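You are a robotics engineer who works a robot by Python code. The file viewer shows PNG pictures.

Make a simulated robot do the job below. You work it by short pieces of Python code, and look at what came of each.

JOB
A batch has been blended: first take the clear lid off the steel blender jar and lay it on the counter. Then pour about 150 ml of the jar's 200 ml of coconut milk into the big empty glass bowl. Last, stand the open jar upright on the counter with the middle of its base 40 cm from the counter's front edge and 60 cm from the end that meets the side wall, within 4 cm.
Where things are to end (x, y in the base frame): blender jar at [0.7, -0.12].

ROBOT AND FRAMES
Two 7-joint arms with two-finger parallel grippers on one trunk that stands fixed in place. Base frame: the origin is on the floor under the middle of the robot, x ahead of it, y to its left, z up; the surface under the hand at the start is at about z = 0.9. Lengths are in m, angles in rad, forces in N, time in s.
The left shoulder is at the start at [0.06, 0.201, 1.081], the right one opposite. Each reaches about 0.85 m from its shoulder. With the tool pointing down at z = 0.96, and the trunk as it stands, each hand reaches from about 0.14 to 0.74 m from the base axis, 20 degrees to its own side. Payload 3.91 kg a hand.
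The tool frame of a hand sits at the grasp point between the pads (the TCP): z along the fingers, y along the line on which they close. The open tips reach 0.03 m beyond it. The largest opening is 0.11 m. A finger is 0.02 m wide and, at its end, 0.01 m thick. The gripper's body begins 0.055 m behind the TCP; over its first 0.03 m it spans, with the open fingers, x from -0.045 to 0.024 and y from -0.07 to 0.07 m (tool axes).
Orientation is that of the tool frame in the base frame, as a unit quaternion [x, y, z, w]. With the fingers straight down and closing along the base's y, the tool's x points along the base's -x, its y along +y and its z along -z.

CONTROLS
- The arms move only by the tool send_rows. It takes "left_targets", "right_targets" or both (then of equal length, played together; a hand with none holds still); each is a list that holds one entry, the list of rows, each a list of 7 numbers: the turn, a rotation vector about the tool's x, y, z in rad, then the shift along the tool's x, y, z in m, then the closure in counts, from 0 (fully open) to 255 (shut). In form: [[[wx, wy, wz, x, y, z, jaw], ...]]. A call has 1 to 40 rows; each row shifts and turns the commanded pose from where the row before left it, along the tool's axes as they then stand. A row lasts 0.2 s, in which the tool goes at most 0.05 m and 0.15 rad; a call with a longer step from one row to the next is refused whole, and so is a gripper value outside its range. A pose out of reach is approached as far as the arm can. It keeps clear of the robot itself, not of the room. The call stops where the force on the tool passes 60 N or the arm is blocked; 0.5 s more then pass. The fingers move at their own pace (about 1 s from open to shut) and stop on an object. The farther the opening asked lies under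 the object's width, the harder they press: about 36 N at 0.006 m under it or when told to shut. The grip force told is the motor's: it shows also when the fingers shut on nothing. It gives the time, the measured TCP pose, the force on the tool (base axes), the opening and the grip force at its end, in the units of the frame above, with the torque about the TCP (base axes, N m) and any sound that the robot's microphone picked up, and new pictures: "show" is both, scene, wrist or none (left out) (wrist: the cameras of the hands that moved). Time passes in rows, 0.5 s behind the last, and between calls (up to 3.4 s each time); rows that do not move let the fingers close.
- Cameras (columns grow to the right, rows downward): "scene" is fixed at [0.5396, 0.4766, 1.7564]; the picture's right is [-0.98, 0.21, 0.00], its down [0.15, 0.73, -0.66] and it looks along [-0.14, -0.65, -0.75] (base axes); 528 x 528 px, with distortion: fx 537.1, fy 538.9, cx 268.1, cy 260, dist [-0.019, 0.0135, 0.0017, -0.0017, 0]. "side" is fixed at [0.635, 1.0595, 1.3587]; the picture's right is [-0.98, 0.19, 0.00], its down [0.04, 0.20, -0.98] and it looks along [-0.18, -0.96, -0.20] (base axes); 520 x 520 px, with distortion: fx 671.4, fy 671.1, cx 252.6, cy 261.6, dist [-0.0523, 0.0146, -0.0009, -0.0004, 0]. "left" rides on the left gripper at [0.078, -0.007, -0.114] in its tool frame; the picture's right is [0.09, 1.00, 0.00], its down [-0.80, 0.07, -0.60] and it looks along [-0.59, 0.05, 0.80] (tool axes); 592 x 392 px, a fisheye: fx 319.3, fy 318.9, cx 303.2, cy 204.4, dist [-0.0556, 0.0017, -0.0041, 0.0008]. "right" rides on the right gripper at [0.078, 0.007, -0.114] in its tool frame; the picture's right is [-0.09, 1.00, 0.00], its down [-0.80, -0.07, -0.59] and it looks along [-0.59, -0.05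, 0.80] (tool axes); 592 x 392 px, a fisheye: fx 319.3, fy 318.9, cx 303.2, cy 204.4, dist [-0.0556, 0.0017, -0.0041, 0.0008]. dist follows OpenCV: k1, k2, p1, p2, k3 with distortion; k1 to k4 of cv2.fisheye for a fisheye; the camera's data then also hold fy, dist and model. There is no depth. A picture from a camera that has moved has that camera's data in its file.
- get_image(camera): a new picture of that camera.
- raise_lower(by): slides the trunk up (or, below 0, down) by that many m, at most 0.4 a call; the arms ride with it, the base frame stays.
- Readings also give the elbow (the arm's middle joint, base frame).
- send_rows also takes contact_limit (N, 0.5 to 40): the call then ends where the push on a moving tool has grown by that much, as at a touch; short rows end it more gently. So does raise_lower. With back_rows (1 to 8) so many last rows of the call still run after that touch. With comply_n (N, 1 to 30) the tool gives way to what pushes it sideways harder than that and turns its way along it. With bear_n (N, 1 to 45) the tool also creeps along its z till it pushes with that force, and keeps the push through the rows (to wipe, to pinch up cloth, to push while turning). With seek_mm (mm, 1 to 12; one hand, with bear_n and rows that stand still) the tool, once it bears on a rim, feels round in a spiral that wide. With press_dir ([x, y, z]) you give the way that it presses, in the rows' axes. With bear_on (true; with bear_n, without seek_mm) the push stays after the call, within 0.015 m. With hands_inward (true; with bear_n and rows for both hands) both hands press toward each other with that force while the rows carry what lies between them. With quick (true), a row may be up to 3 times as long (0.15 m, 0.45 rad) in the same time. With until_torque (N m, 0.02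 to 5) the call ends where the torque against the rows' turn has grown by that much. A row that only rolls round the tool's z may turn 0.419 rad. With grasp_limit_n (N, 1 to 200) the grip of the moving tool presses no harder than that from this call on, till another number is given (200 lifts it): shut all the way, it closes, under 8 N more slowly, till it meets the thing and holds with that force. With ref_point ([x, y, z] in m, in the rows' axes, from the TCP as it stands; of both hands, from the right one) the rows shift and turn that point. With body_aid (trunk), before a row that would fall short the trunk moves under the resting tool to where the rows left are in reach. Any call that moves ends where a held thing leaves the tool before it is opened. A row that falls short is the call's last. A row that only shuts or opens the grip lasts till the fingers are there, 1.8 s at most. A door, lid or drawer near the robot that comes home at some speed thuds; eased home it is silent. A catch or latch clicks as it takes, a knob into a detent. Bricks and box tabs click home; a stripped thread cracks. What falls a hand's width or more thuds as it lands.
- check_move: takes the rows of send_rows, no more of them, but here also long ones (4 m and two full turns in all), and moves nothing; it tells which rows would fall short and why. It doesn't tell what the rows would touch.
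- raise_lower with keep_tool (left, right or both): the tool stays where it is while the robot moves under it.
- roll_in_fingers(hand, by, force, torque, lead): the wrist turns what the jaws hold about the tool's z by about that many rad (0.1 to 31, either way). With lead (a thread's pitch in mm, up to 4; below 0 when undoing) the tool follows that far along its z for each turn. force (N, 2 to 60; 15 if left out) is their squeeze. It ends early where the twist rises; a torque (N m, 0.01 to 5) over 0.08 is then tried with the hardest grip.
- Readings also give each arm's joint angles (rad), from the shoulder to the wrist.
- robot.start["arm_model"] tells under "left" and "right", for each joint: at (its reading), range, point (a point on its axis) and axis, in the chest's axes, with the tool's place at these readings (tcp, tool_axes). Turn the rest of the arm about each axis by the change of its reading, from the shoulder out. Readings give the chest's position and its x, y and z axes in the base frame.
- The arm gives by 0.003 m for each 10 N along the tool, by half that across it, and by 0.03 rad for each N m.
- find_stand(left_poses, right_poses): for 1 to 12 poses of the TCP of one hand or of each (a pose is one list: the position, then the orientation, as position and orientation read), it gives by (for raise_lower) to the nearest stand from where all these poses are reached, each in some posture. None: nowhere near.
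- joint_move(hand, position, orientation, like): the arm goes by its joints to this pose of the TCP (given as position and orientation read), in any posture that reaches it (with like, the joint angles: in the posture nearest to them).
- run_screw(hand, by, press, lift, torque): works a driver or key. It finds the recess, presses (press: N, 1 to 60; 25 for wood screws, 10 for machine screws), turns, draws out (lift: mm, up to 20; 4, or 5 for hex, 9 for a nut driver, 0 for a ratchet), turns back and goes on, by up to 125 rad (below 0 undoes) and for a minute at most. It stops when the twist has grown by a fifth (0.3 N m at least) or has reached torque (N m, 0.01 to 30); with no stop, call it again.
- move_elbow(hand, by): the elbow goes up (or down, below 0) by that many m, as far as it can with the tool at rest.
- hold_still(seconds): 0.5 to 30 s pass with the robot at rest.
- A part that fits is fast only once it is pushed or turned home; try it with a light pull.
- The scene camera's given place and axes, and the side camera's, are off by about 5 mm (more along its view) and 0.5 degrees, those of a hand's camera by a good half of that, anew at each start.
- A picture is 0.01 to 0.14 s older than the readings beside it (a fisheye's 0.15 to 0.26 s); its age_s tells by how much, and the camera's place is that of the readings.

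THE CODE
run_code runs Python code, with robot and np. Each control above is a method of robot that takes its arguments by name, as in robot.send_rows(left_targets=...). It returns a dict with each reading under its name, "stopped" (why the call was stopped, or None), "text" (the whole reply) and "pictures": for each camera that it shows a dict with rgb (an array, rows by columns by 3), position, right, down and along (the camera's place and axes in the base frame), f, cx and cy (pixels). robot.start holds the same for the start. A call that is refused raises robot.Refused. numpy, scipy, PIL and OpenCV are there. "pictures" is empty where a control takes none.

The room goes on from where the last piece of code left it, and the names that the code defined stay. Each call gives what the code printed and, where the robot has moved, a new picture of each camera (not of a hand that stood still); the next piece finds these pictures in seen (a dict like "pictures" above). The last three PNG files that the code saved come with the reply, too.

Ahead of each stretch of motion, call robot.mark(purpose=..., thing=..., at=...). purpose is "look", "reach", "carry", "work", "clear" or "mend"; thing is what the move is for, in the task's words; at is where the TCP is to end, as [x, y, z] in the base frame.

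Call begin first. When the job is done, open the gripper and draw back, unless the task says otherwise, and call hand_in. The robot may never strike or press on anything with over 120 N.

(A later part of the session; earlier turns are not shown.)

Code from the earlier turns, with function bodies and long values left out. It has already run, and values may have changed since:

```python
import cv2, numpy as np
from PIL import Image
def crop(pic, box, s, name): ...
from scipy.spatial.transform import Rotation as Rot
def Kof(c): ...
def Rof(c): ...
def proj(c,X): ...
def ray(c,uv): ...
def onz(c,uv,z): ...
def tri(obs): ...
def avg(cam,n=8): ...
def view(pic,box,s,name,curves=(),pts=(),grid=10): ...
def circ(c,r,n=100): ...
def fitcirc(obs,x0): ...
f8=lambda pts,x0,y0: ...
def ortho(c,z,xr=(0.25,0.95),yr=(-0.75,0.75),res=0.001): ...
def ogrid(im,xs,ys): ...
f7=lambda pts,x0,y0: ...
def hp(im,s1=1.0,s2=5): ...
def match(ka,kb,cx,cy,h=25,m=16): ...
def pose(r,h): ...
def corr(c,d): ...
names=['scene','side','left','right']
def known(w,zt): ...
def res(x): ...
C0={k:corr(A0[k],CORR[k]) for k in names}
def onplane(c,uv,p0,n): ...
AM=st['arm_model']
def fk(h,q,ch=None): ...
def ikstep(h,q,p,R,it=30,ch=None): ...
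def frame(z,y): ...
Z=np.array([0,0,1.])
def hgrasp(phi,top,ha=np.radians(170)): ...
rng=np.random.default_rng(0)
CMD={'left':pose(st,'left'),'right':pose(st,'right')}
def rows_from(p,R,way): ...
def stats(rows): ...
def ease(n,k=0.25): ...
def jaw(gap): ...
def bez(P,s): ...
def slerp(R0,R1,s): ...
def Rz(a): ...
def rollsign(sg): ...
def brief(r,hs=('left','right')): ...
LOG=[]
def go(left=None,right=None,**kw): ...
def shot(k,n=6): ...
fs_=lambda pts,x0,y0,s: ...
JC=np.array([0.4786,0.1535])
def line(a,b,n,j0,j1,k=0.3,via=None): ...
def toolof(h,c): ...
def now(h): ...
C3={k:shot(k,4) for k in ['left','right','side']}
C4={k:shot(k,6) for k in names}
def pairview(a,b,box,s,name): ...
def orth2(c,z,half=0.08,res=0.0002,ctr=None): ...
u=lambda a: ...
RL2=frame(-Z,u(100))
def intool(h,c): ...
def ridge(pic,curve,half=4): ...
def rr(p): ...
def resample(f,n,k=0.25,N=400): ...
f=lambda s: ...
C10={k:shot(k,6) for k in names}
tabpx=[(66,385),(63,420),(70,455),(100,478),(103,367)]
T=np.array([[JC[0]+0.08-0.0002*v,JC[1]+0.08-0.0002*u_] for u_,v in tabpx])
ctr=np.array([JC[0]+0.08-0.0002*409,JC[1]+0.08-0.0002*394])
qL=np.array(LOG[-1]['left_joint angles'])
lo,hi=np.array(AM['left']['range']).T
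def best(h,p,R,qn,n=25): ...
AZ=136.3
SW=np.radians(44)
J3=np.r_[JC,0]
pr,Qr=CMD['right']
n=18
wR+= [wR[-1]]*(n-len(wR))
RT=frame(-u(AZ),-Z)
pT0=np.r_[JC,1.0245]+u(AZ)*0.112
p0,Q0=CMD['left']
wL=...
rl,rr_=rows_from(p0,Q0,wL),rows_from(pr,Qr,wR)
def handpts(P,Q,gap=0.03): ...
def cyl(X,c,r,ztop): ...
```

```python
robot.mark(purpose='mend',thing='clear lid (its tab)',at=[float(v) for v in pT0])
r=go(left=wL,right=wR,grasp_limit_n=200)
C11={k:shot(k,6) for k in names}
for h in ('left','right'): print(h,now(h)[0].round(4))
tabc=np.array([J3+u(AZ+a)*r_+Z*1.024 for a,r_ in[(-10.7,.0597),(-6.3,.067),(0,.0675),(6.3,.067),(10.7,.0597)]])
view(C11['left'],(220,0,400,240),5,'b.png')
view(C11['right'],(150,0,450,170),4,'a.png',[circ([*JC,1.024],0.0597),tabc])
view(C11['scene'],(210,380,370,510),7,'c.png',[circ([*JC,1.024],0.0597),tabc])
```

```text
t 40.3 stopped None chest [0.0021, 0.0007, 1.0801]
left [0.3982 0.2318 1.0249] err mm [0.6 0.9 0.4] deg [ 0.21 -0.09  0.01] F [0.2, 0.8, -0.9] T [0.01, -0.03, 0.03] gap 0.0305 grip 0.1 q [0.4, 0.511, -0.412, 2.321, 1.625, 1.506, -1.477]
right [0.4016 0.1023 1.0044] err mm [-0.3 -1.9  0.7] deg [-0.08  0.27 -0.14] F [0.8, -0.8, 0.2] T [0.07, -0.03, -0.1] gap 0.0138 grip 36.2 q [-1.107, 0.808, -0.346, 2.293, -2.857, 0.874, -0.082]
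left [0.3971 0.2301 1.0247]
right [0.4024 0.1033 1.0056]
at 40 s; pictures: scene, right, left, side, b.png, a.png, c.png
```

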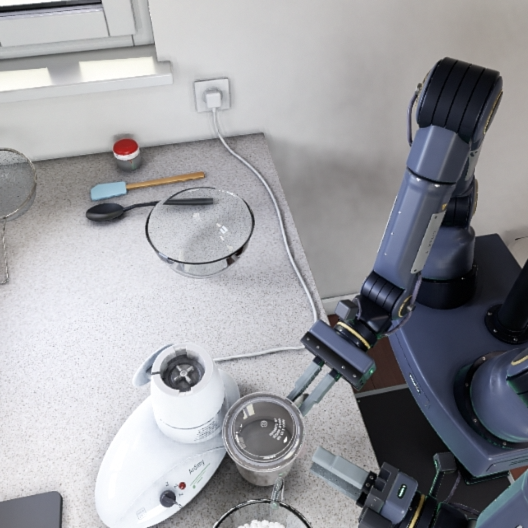

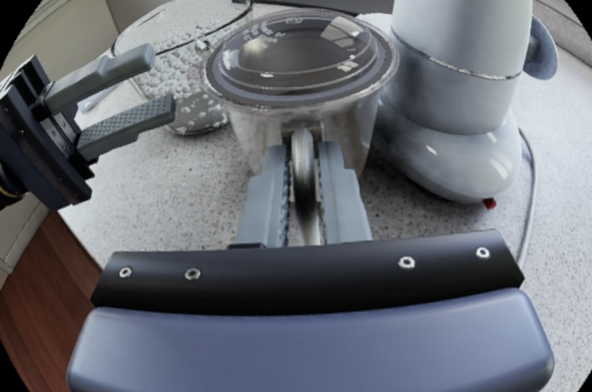

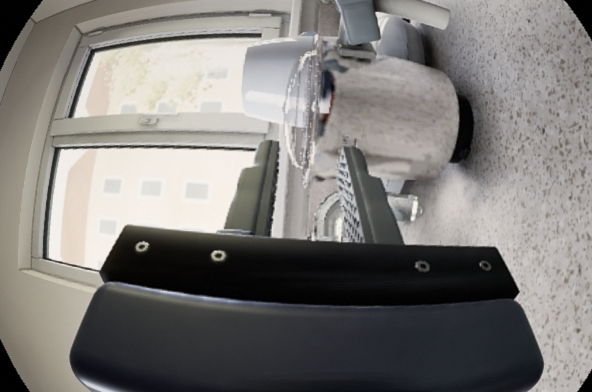

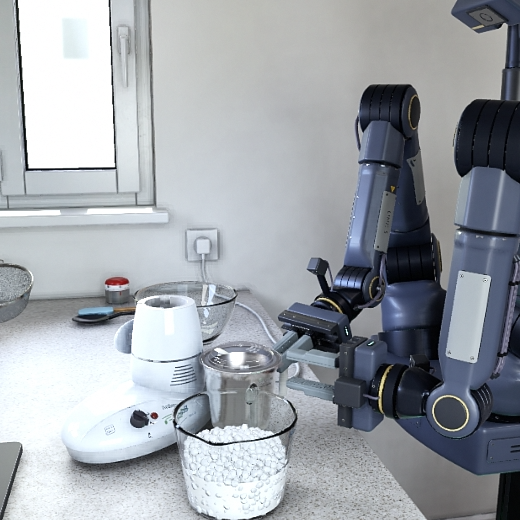

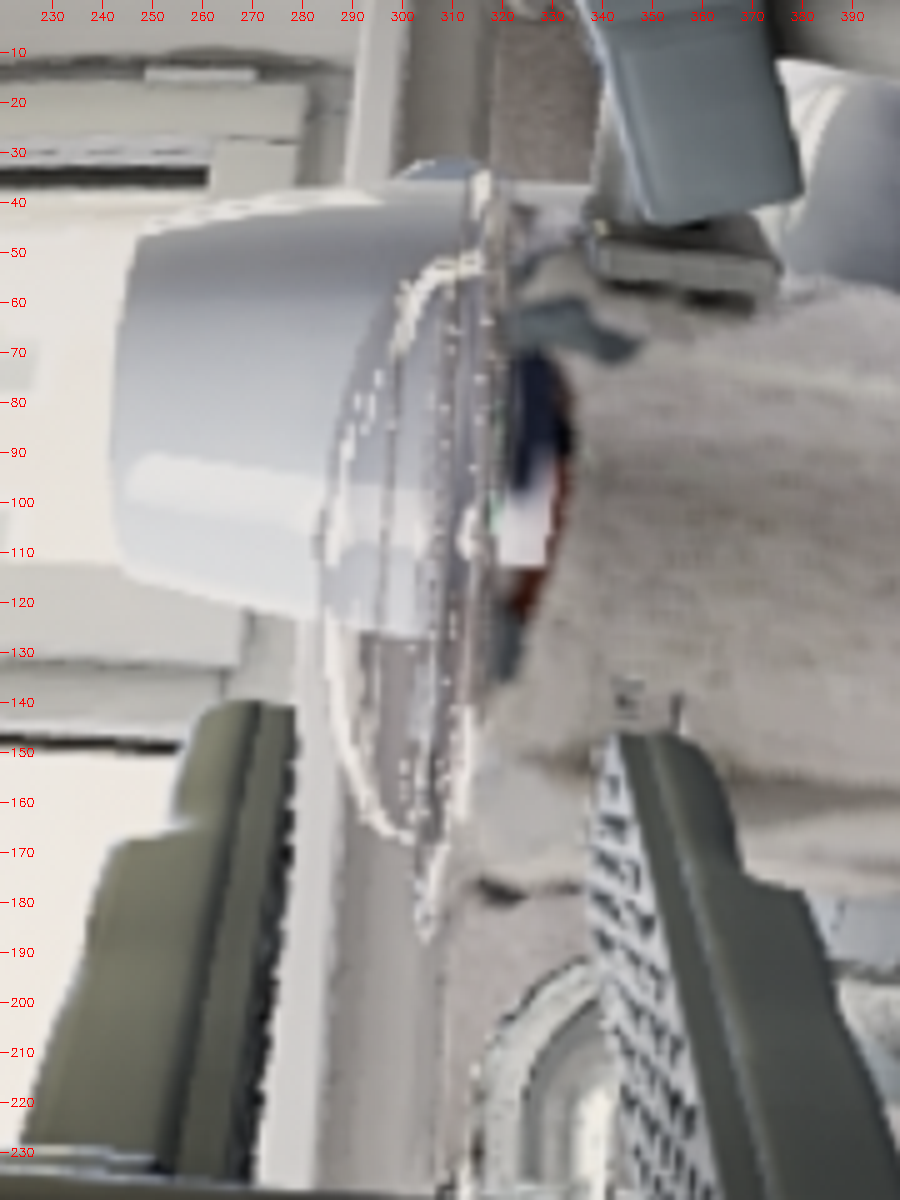

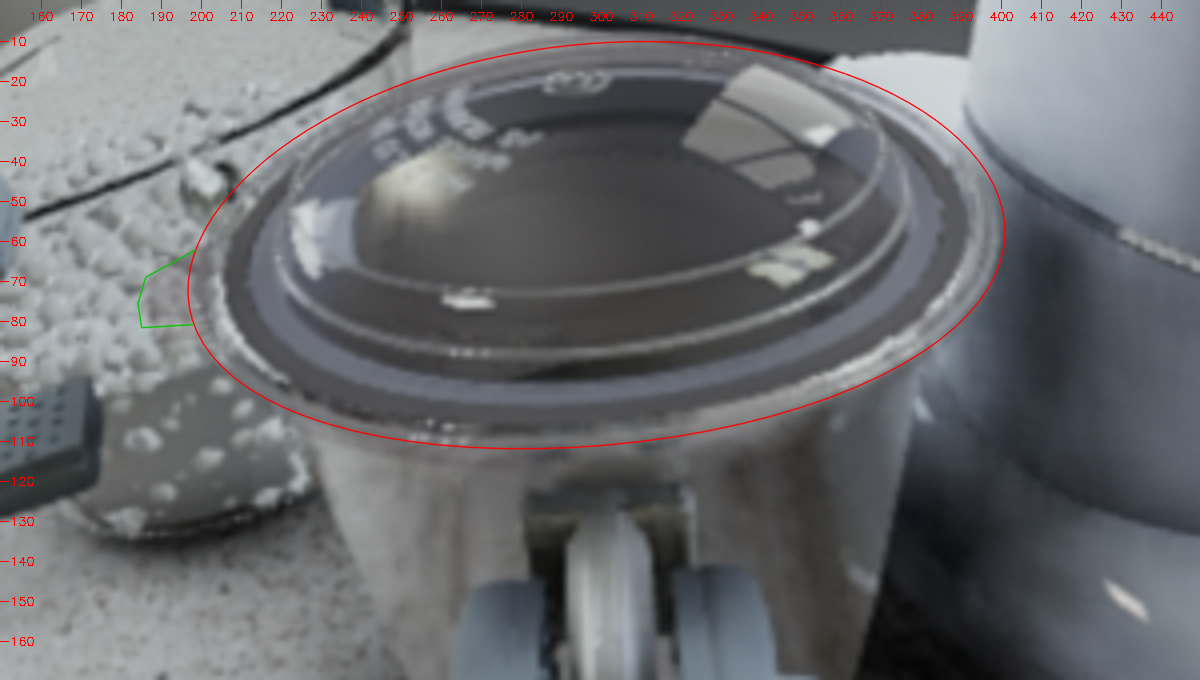

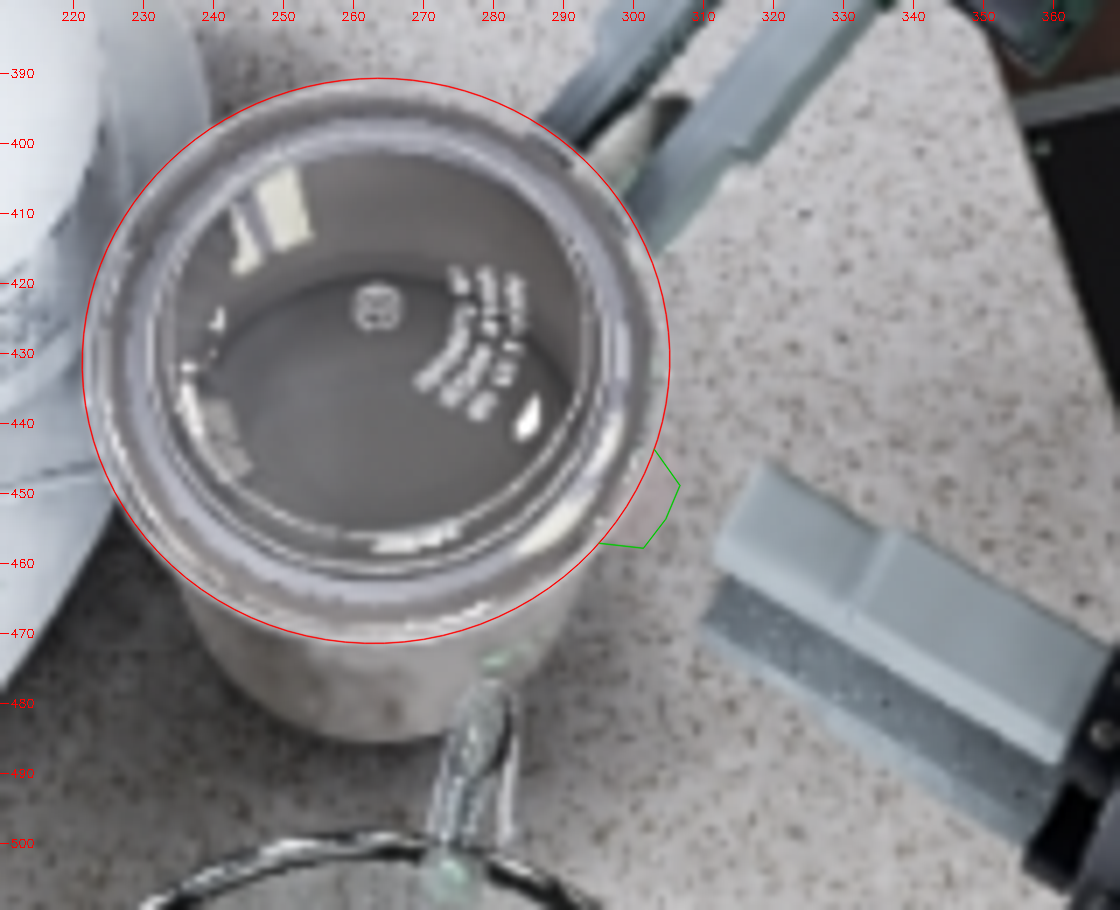

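```python
cl=C11['left']
view(cl,(280,20,350,200),6,'a.png',[circ([*JC,1.0255],0.0595),circ([*JC,1.021],0.056)],[J3+u(AZ)*0.067+Z*1.024])
view(cl,(300,20,490,200),6,'b.png')
view(cl,(285,130,335,200),15,'c.png',grid=5)
cT=intool('left',cl)
print('tool mid-plane',proj(cT,[[0,0,0.03],[0,0,0.045],[0,0,0.052],[0.009,-0.01525,0.03],[0.009,0.01525,0.03]]))
```

```text
tool mid-plane [[309.09819834 158.32656357]
 [308.65662542 145.65872337]
 [308.47039643 140.39489918]
 [280.13428868 140.26990705]
 [341.1026824  145.18549429]]
at 40 s; pictures: a.png, b.png, c.png
```

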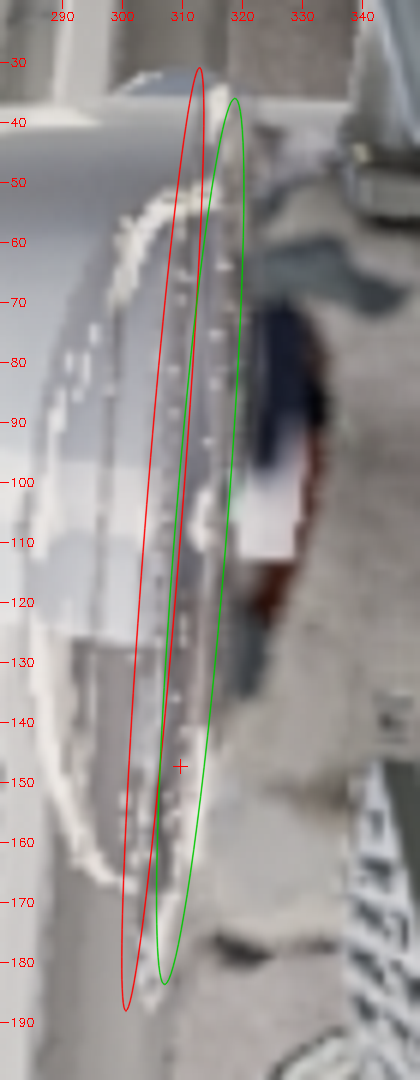

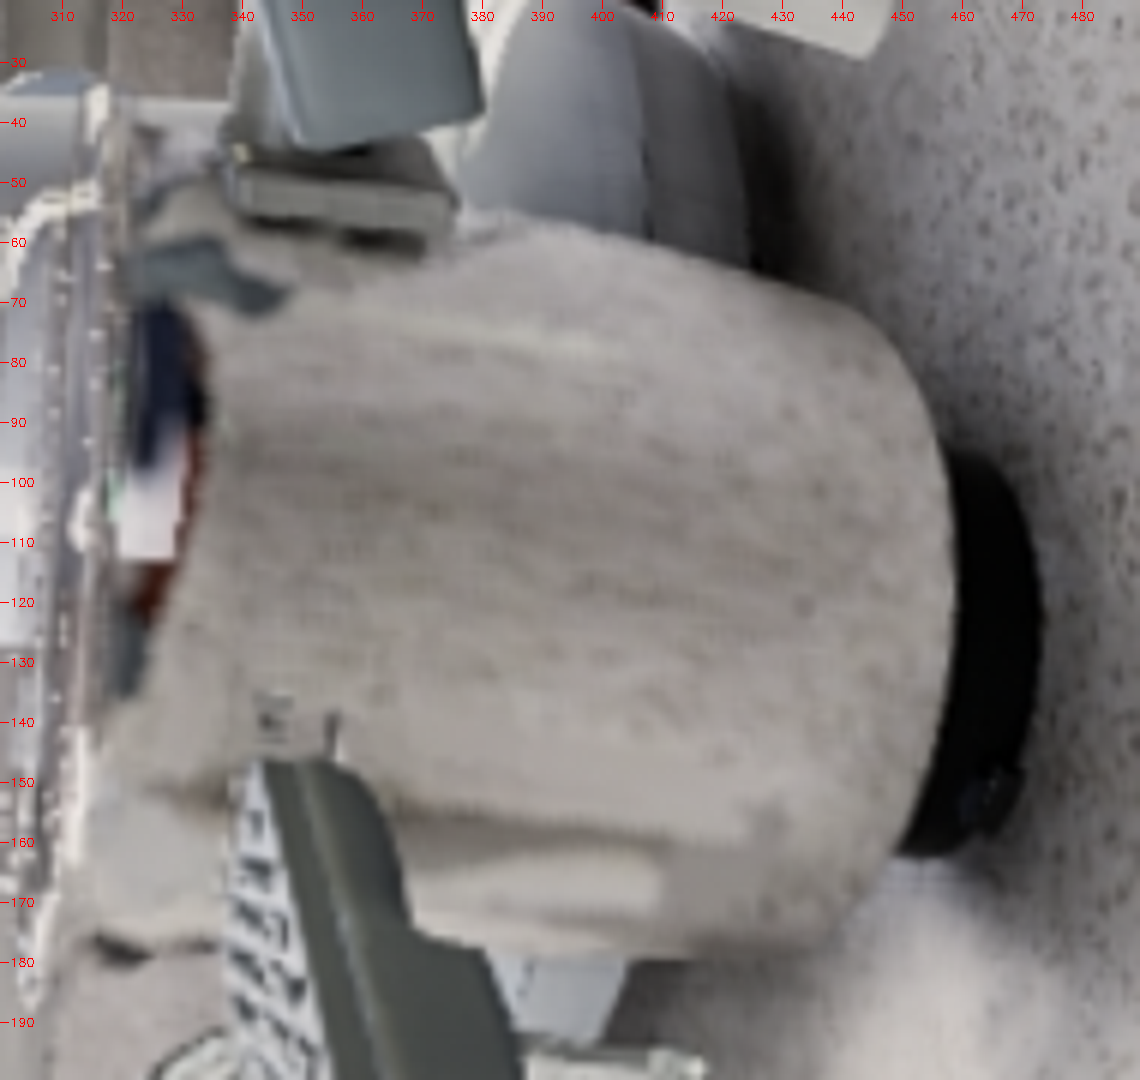

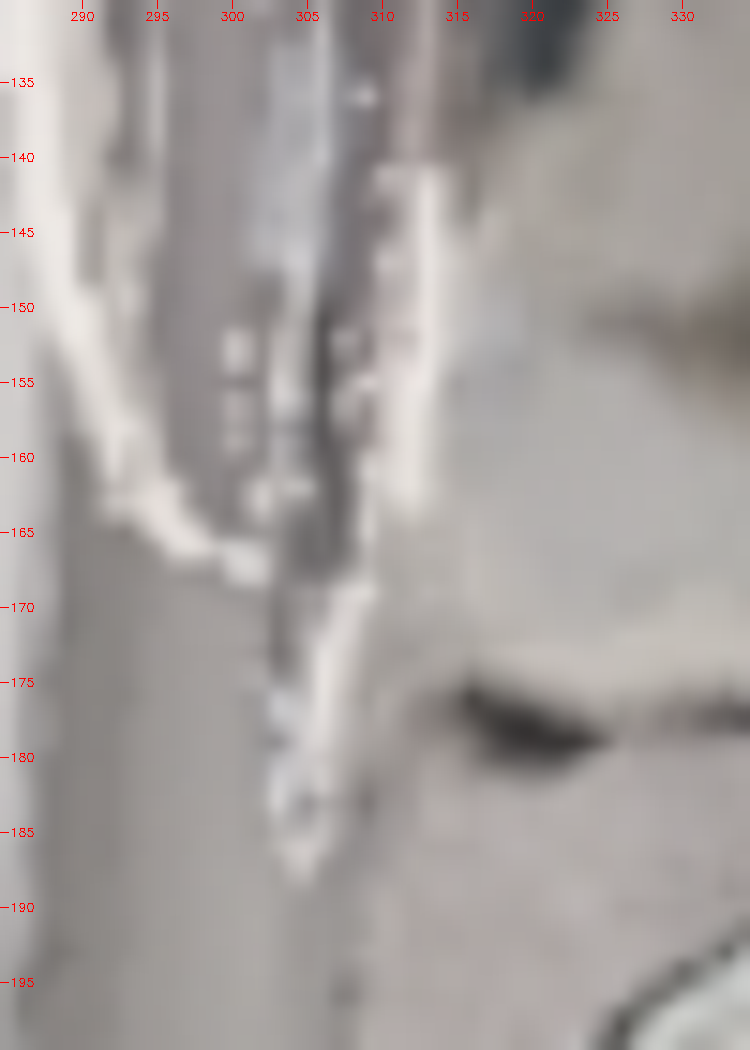

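```python
p0,Q0=CMD['left']
robot.mark(purpose='mend',thing='clear lid (its tab)',at=[float(v) for v in J3+u(AZ)*0.087+Z*1.0235])
ds=np.cumsum([0.004,0.005,0.005,0.004,0.002]+[0.001]*9)
wL=[(p0-u(AZ)*d-Z*0.001*min(1,(i+1)/2),Q0,jaw(0.010)) for i,d in enumerate(ds)]
r=go(left=wL,contact_limit=2.5)
C12={k:shot(k,4) for k in ['left','right','scene']}
for h in ('left','right'): print(h,now(h)[0].round(4))
print('tip r',((pose(r,'left')[0]-J3)@u(AZ)-0.03).round(4),((now('left')[0]-J3)@u(AZ)-0.03).round(4))
view(C12['left'],(265,110,365,230),9,'b.png')
view(C12['right'],(130,20,260,130),8,'a.png')
view(C12['scene'],(260,410,340,490),11,'c.png')
```

```text
t 43.8 stopped stopped in row 14 (left hand): the force on the tool changed by as much as was asked; the commanded pose now lies on the row's line, as far along as the tool got chest [0.0021, 0.0007, 1.0801]
left [0.4177 0.2131 1.0243] err mm [0. 0. 0.] deg [0. 0. 0.] F [0.3, 0.6, -0.9] T [0.02, 0.0, 0.01] gap 0.0102 grip 0.0 q [0.346, 0.539, -0.363, 2.309, 1.716, 1.461, -1.482]
right [0.4016 0.1023 1.0044] err mm [-0.3 -1.9  0.7] deg [-0.06  0.44 -0.24] F [-0.2, -0.7, 0.3] T [-0.01, -0.09, -0.03] gap 0.0138 grip 36.1 q [-1.108, 0.808, -0.346, 2.293, -2.852, 0.873, -0.082]
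left [0.4169 0.2104 1.0241]
right [0.4025 0.1033 1.0055]
tip r 0.0552 0.0539
at 44 s; pictures: scene, left, side, b.png, a.png, c.png
```

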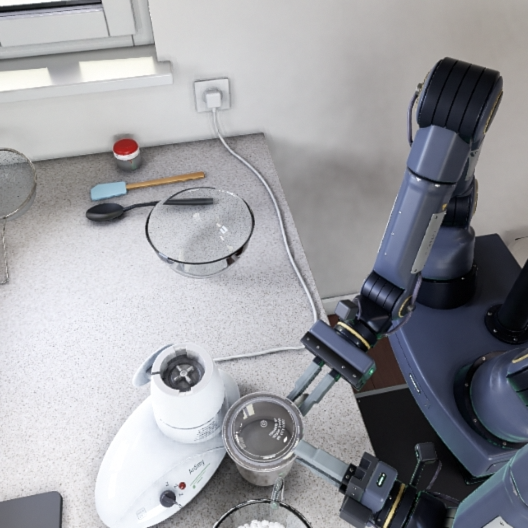

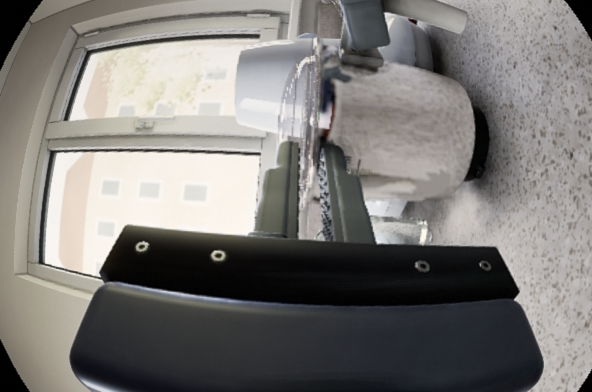

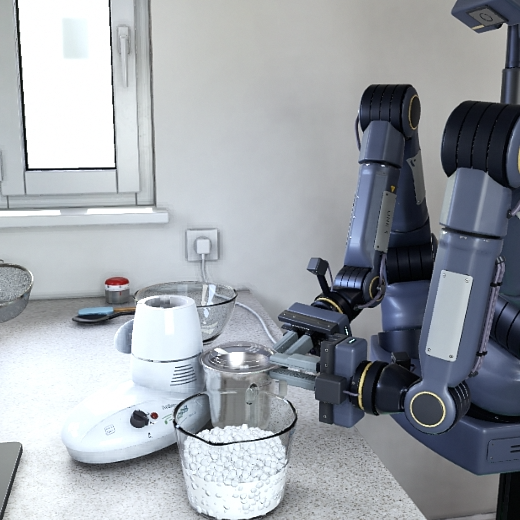

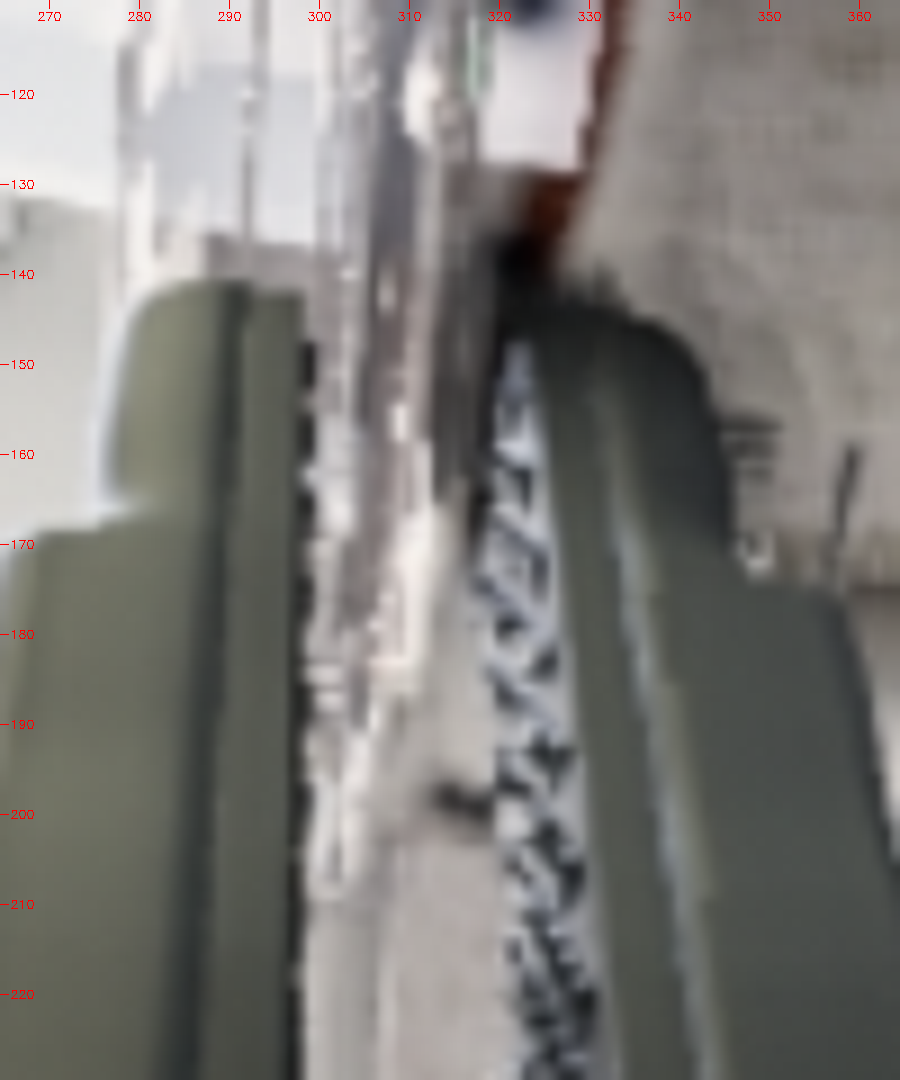

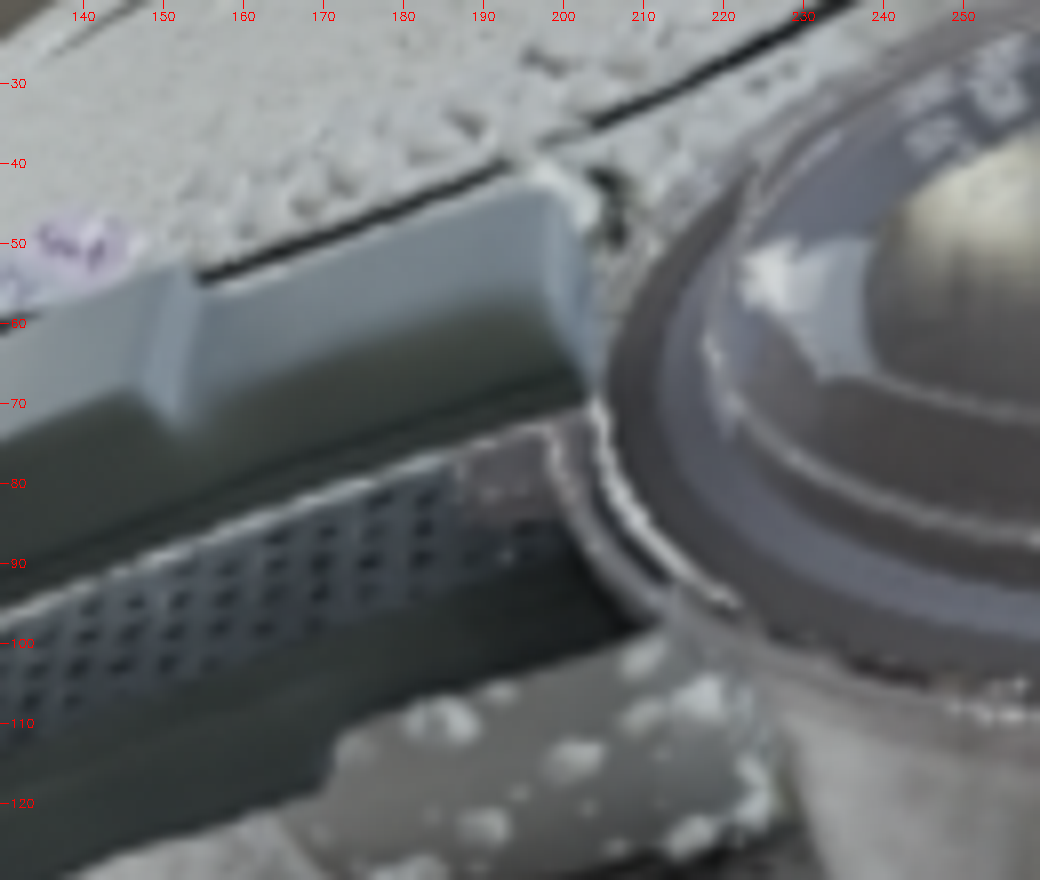

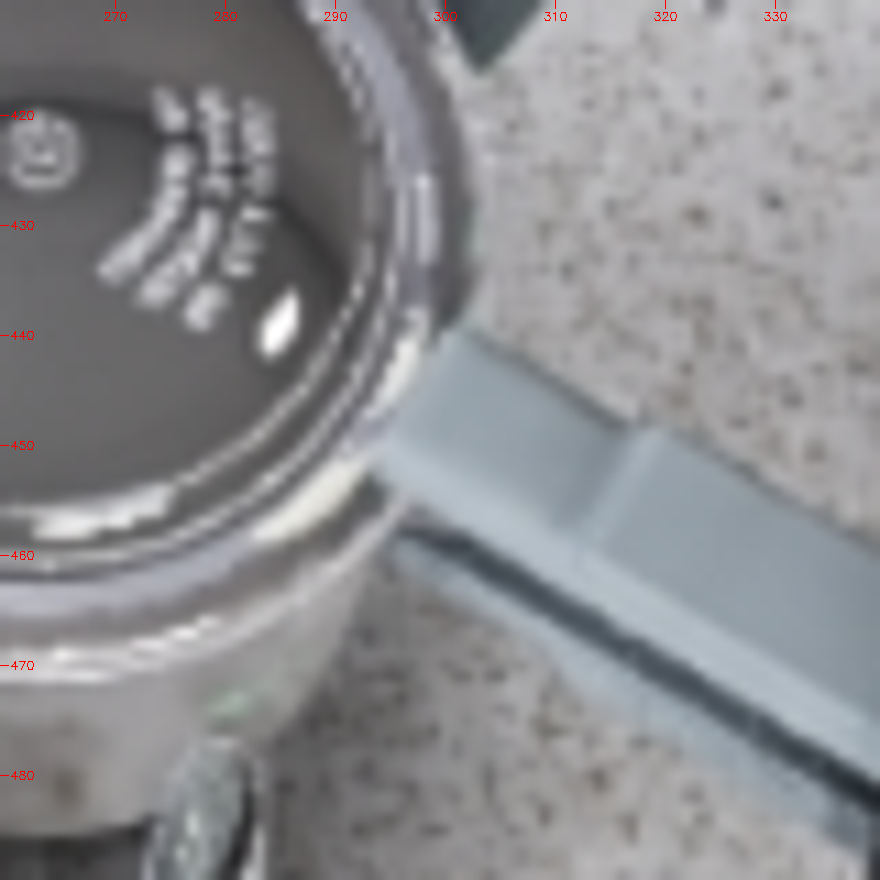

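```python
p0=J3+u(AZ)*0.085+Z*1.0235; CMD['left']=(p0,RT)
p1=p0+u(AZ)*0.002
robot.mark(purpose='mend',thing='clear lid (its tab)',at=[float(v) for v in p1])
r=go(left=[(p1,RT,jaw(0.010)),(p1,RT,jaw(0.010)),(p1,RT,255)]+[(p1,RT,255)]*3)
print([ (k,r[k]) for k in r if 'mean' in k])
C13={k:shot(k,4) for k in ['left','right']}
view(C13['left'],(265,110,365,230),9,'b.png')
view(C13['right'],(130,0,410,130),4,'a.png')
```

```text
t 45.8 stopped None chest [0.0017, 0.0007, 1.0801]
left [0.4165 0.2132 1.0243] err mm [ 0.8 -0.4  0.8] deg [-0.07 -0.03 -0.17] F [-2.8, 1.2, 3.0] T [-0.2, 0.04, 0.02] gap 0.0024 grip 35.6 q [0.349, 0.536, -0.365, 2.309, 1.71, 1.466, -1.477]
right [0.4017 0.1023 1.0044] err mm [-0.2 -1.9  0.7] deg [-0.03  0.45 -0.49] F [-0.7, 0.7, 0.7] T [0.0, 0.02, -0.12] gap 0.0138 grip 36.1 q [-1.108, 0.808, -0.346, 2.292, -2.852, 0.873, -0.082]
[('left_mean force', [-0.99, -0.02, 1.7]), ('right_mean force', [0.1, -0.29, 0.16])]
at 46 s; pictures: scene, left, side, b.png, a.png
```

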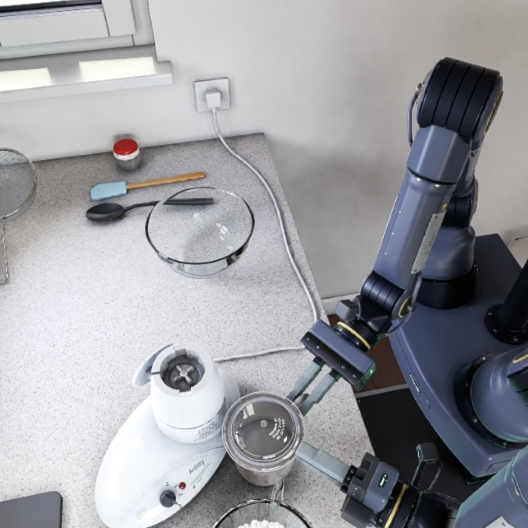

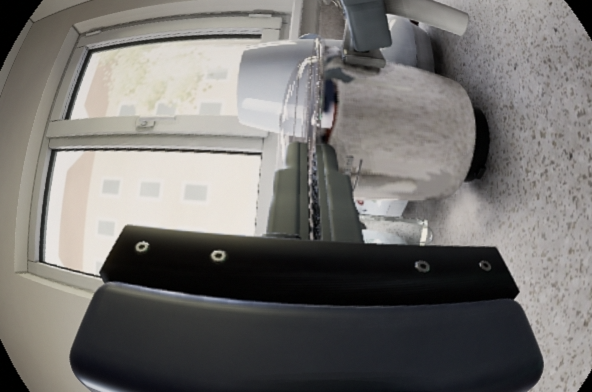

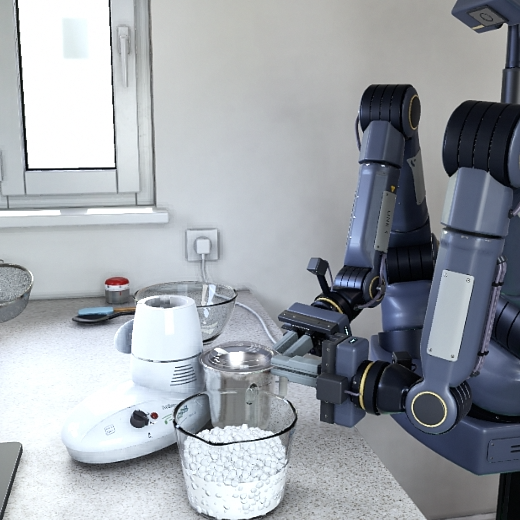

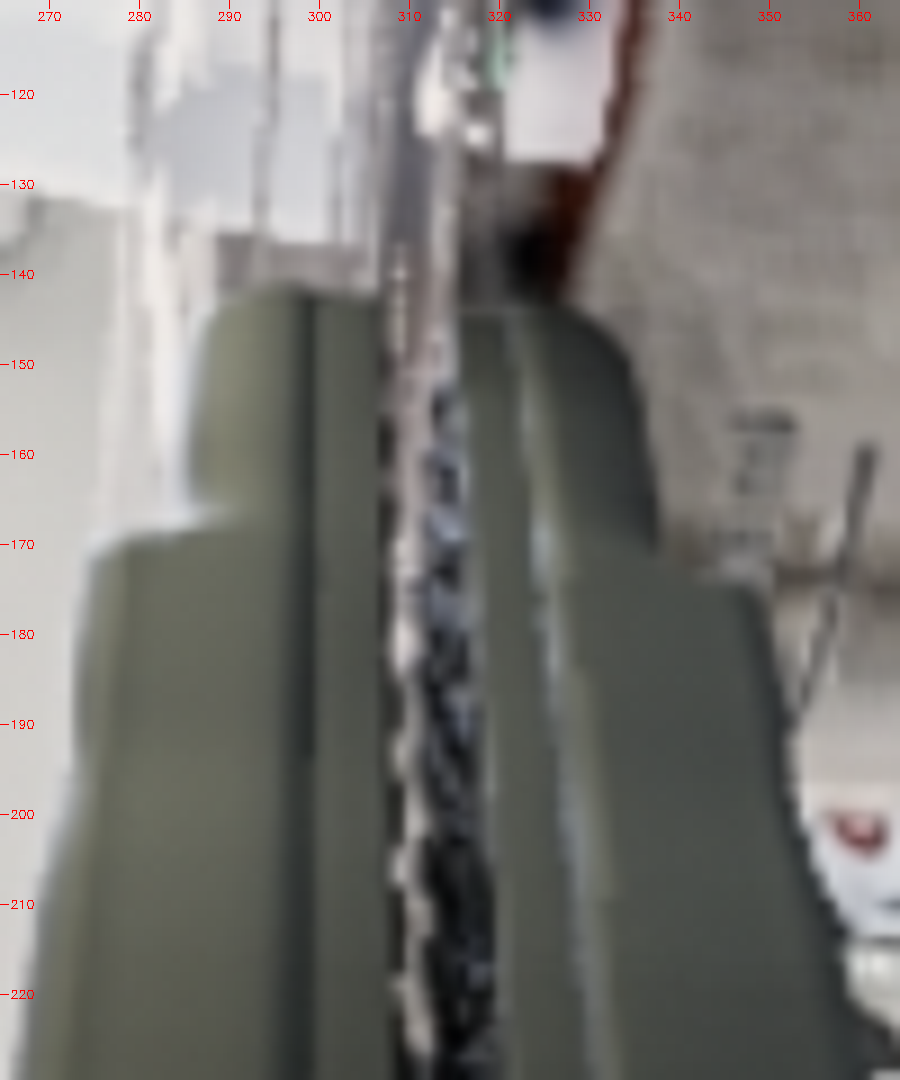

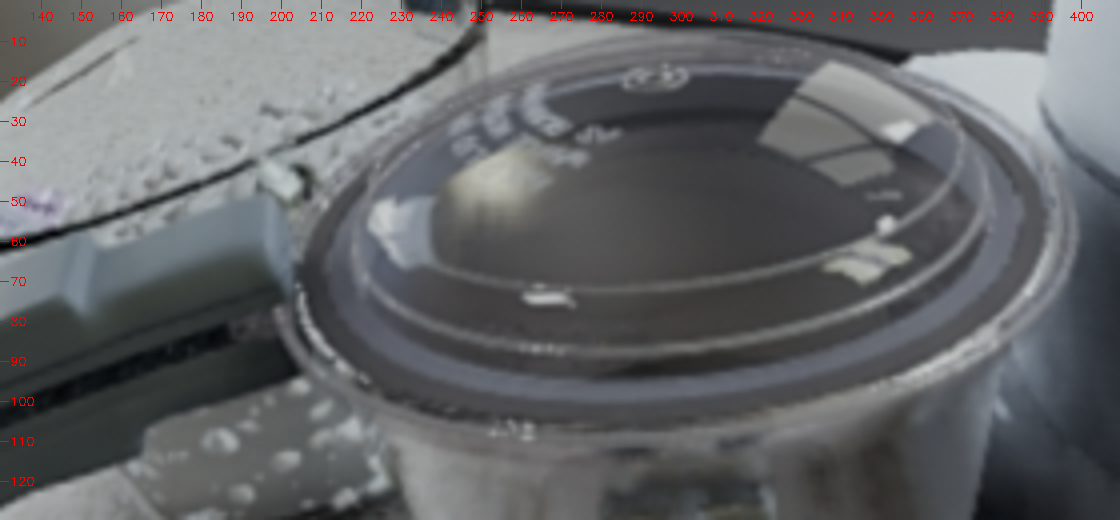

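```python
p0,Q0=CMD['left']
robot.mark(purpose='carry',thing='clear lid',at=[float(v) for v in p0+Z*0.022])
dz=np.cumsum([0.001,0.002,0.003,0.004,0.004,0.004,0.003,0.001])
wL=[(p0+Z*d+u(AZ)*0.0004,Q0,255) for d in dz]
r=go(left=wL+[wL[-1]]*2,contact_limit=8)
print([ (k,r[k]) for k in r if 'mean' in k])
C14={k:shot(k,4) for k in ['left','right']}
view(C14['left'],(250,20,400,230),5,'b.png')
view(C14['right'],(130,0,410,130),4,'a.png')
```

```text
t 47.3 stopped stopped in row 5 (left hand): the force on the tool changed by as much as was asked; the commanded pose now lies on the row's line, as far along as the tool got chest [0.002, 0.0007, 1.0801]
left [0.4148 0.2149 1.0281] err mm [0. 0. 0.] deg [0. 0. 0.] F [-0.3, -0.1, -0.1] T [0.02, 0.03, -0.01] gap 0.0024 grip 36.5 q [0.342, 0.511, -0.37, 2.314, 1.707, 1.445, -1.463]
right [0.402  0.1047 1.0063] err mm [0.1 0.5 2.6] deg [ 0.16  1.04 -0.37] F [0.2, 0.0, -2.3] T [-0.16, 0.11, -0.02] gap 0.0138 grip 35.9 q [-1.105, 0.801, -0.342, 2.29, -2.854, 0.857, -0.08]
[]
at 47 s; pictures: scene, left, side, b.png, a.png
```

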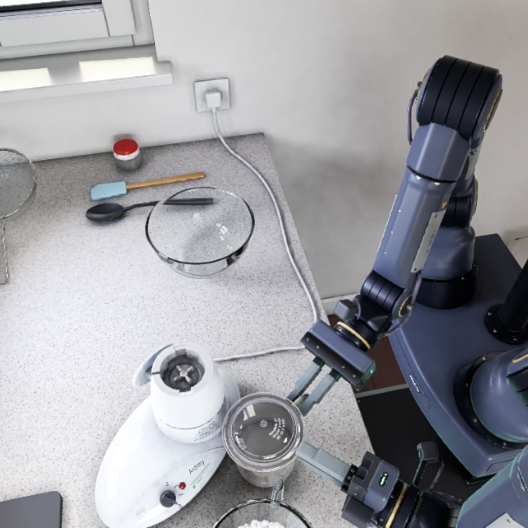

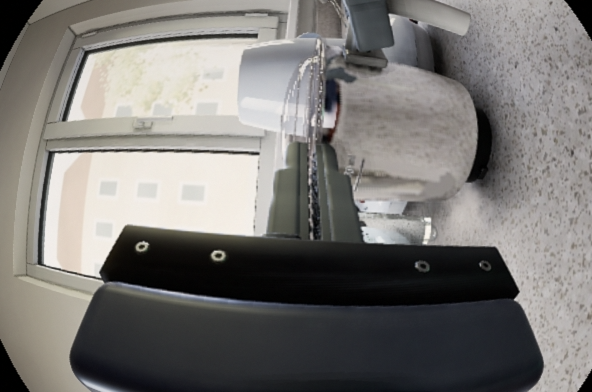

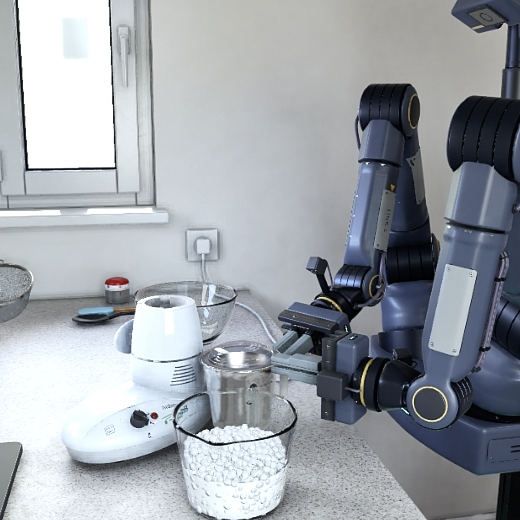

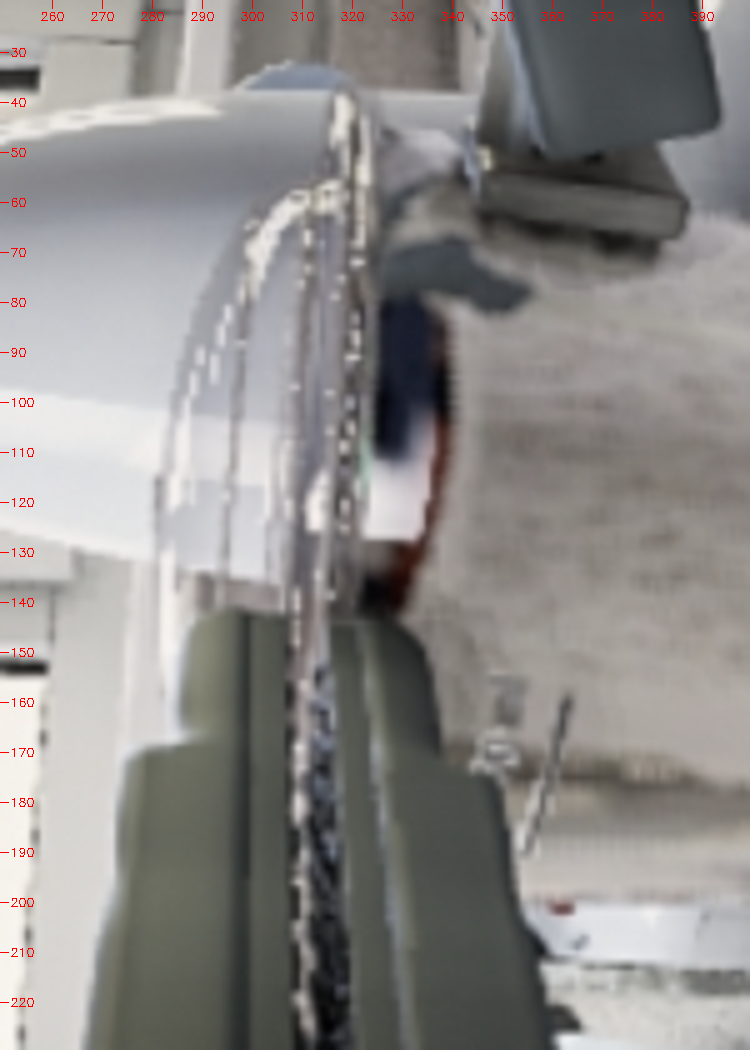

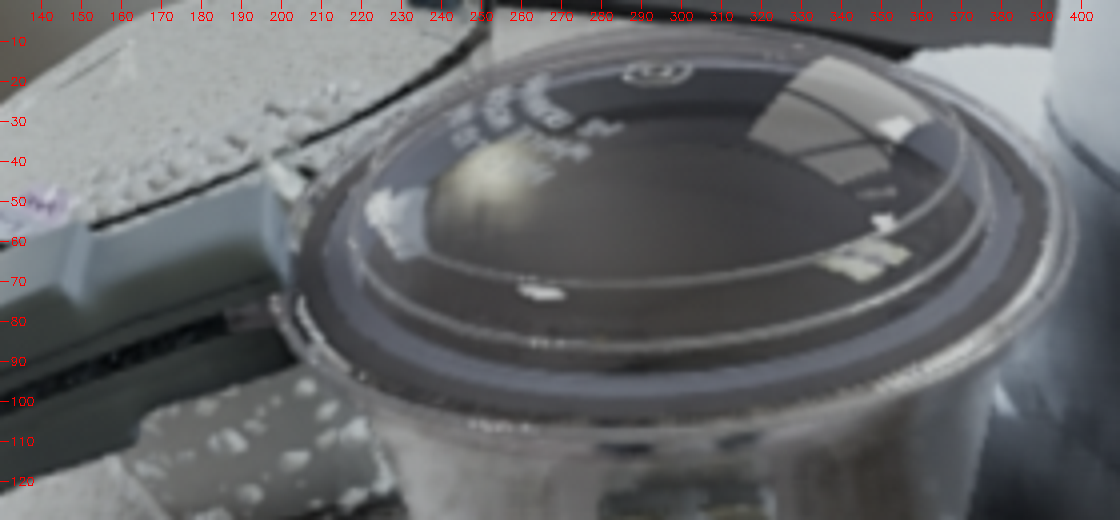

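```python
print(LOG[-1]['text'])
C14b={k:shot(k,6) for k in ['side','scene','left']}
def sidebyside(pics,box,s,name):
    x0,y0,x1,y1=box
    Image.fromarray(np.hstack([np.array(Image.fromarray(p['rgb']).crop(box).resize(((x1-x0)*s,(y1-y0)*s),Image.BICUBIC)) for p in pics])).save(name)
sidebyside([C12['left'],C13['left'],C14b['left']],(290,30,340,160),9,'a.png')
sidebyside([C11['side'],C14b['side']],(195,335,290,430),8,'b.png')
sidebyside([C13['left'],C14b['left']],(440,90,510,200),9,'c.png')
```

```text
time: 47.3
left_position: [0.4148, 0.2149, 1.0281]
left_orientation: [-0.278, 0.654, -0.646, 0.278]
left_force: [-0.3, -0.1, -0.1]
left_ft_torque: [0.02, 0.03, -0.01]
left_finger_gap: 0.0024
left_finger_force: 36.5
left_joint angles: [0.342, 0.511, -0.37, 2.314, 1.707, 1.445, -1.463]
left_elbow: [0.2184, 0.3574, 1.339]
right_position: [0.402, 0.1047, 1.0063]
right_orientation: [0.793, 0.236, 0.535, -0.167]
right_force: [0.2, 0.0, -2.3]
right_ft_torque: [-0.16, 0.11, -0.02]
right_finger_gap: 0.0138
right_finger_force: 35.9
right_joint angles: [-1.105, 0.801, -0.342, 2.29, -2.854, 0.857, -0.08]
right_elbow: [0.1705, -0.0766, 1.3784]
left joints allow a turn about the tool's z of: [1.571, -4.363]
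trunk travel left (down, up): [-0.524, 0.066]
chest position: [0.002, 0.0007, 1.0801]
chest axes: [[1.0, 0.0, -0.0014], [0.0, 1.0, -0.0011], [0.0014, 0.0011, 1.0]]
heard: pop
stopped in row 5 (left hand): the force on the tool changed by as much as was asked; the commanded pose now lies on the row's line, as far along as the tool got
at 47 s; pictures: a.png, b.png, c.png
```

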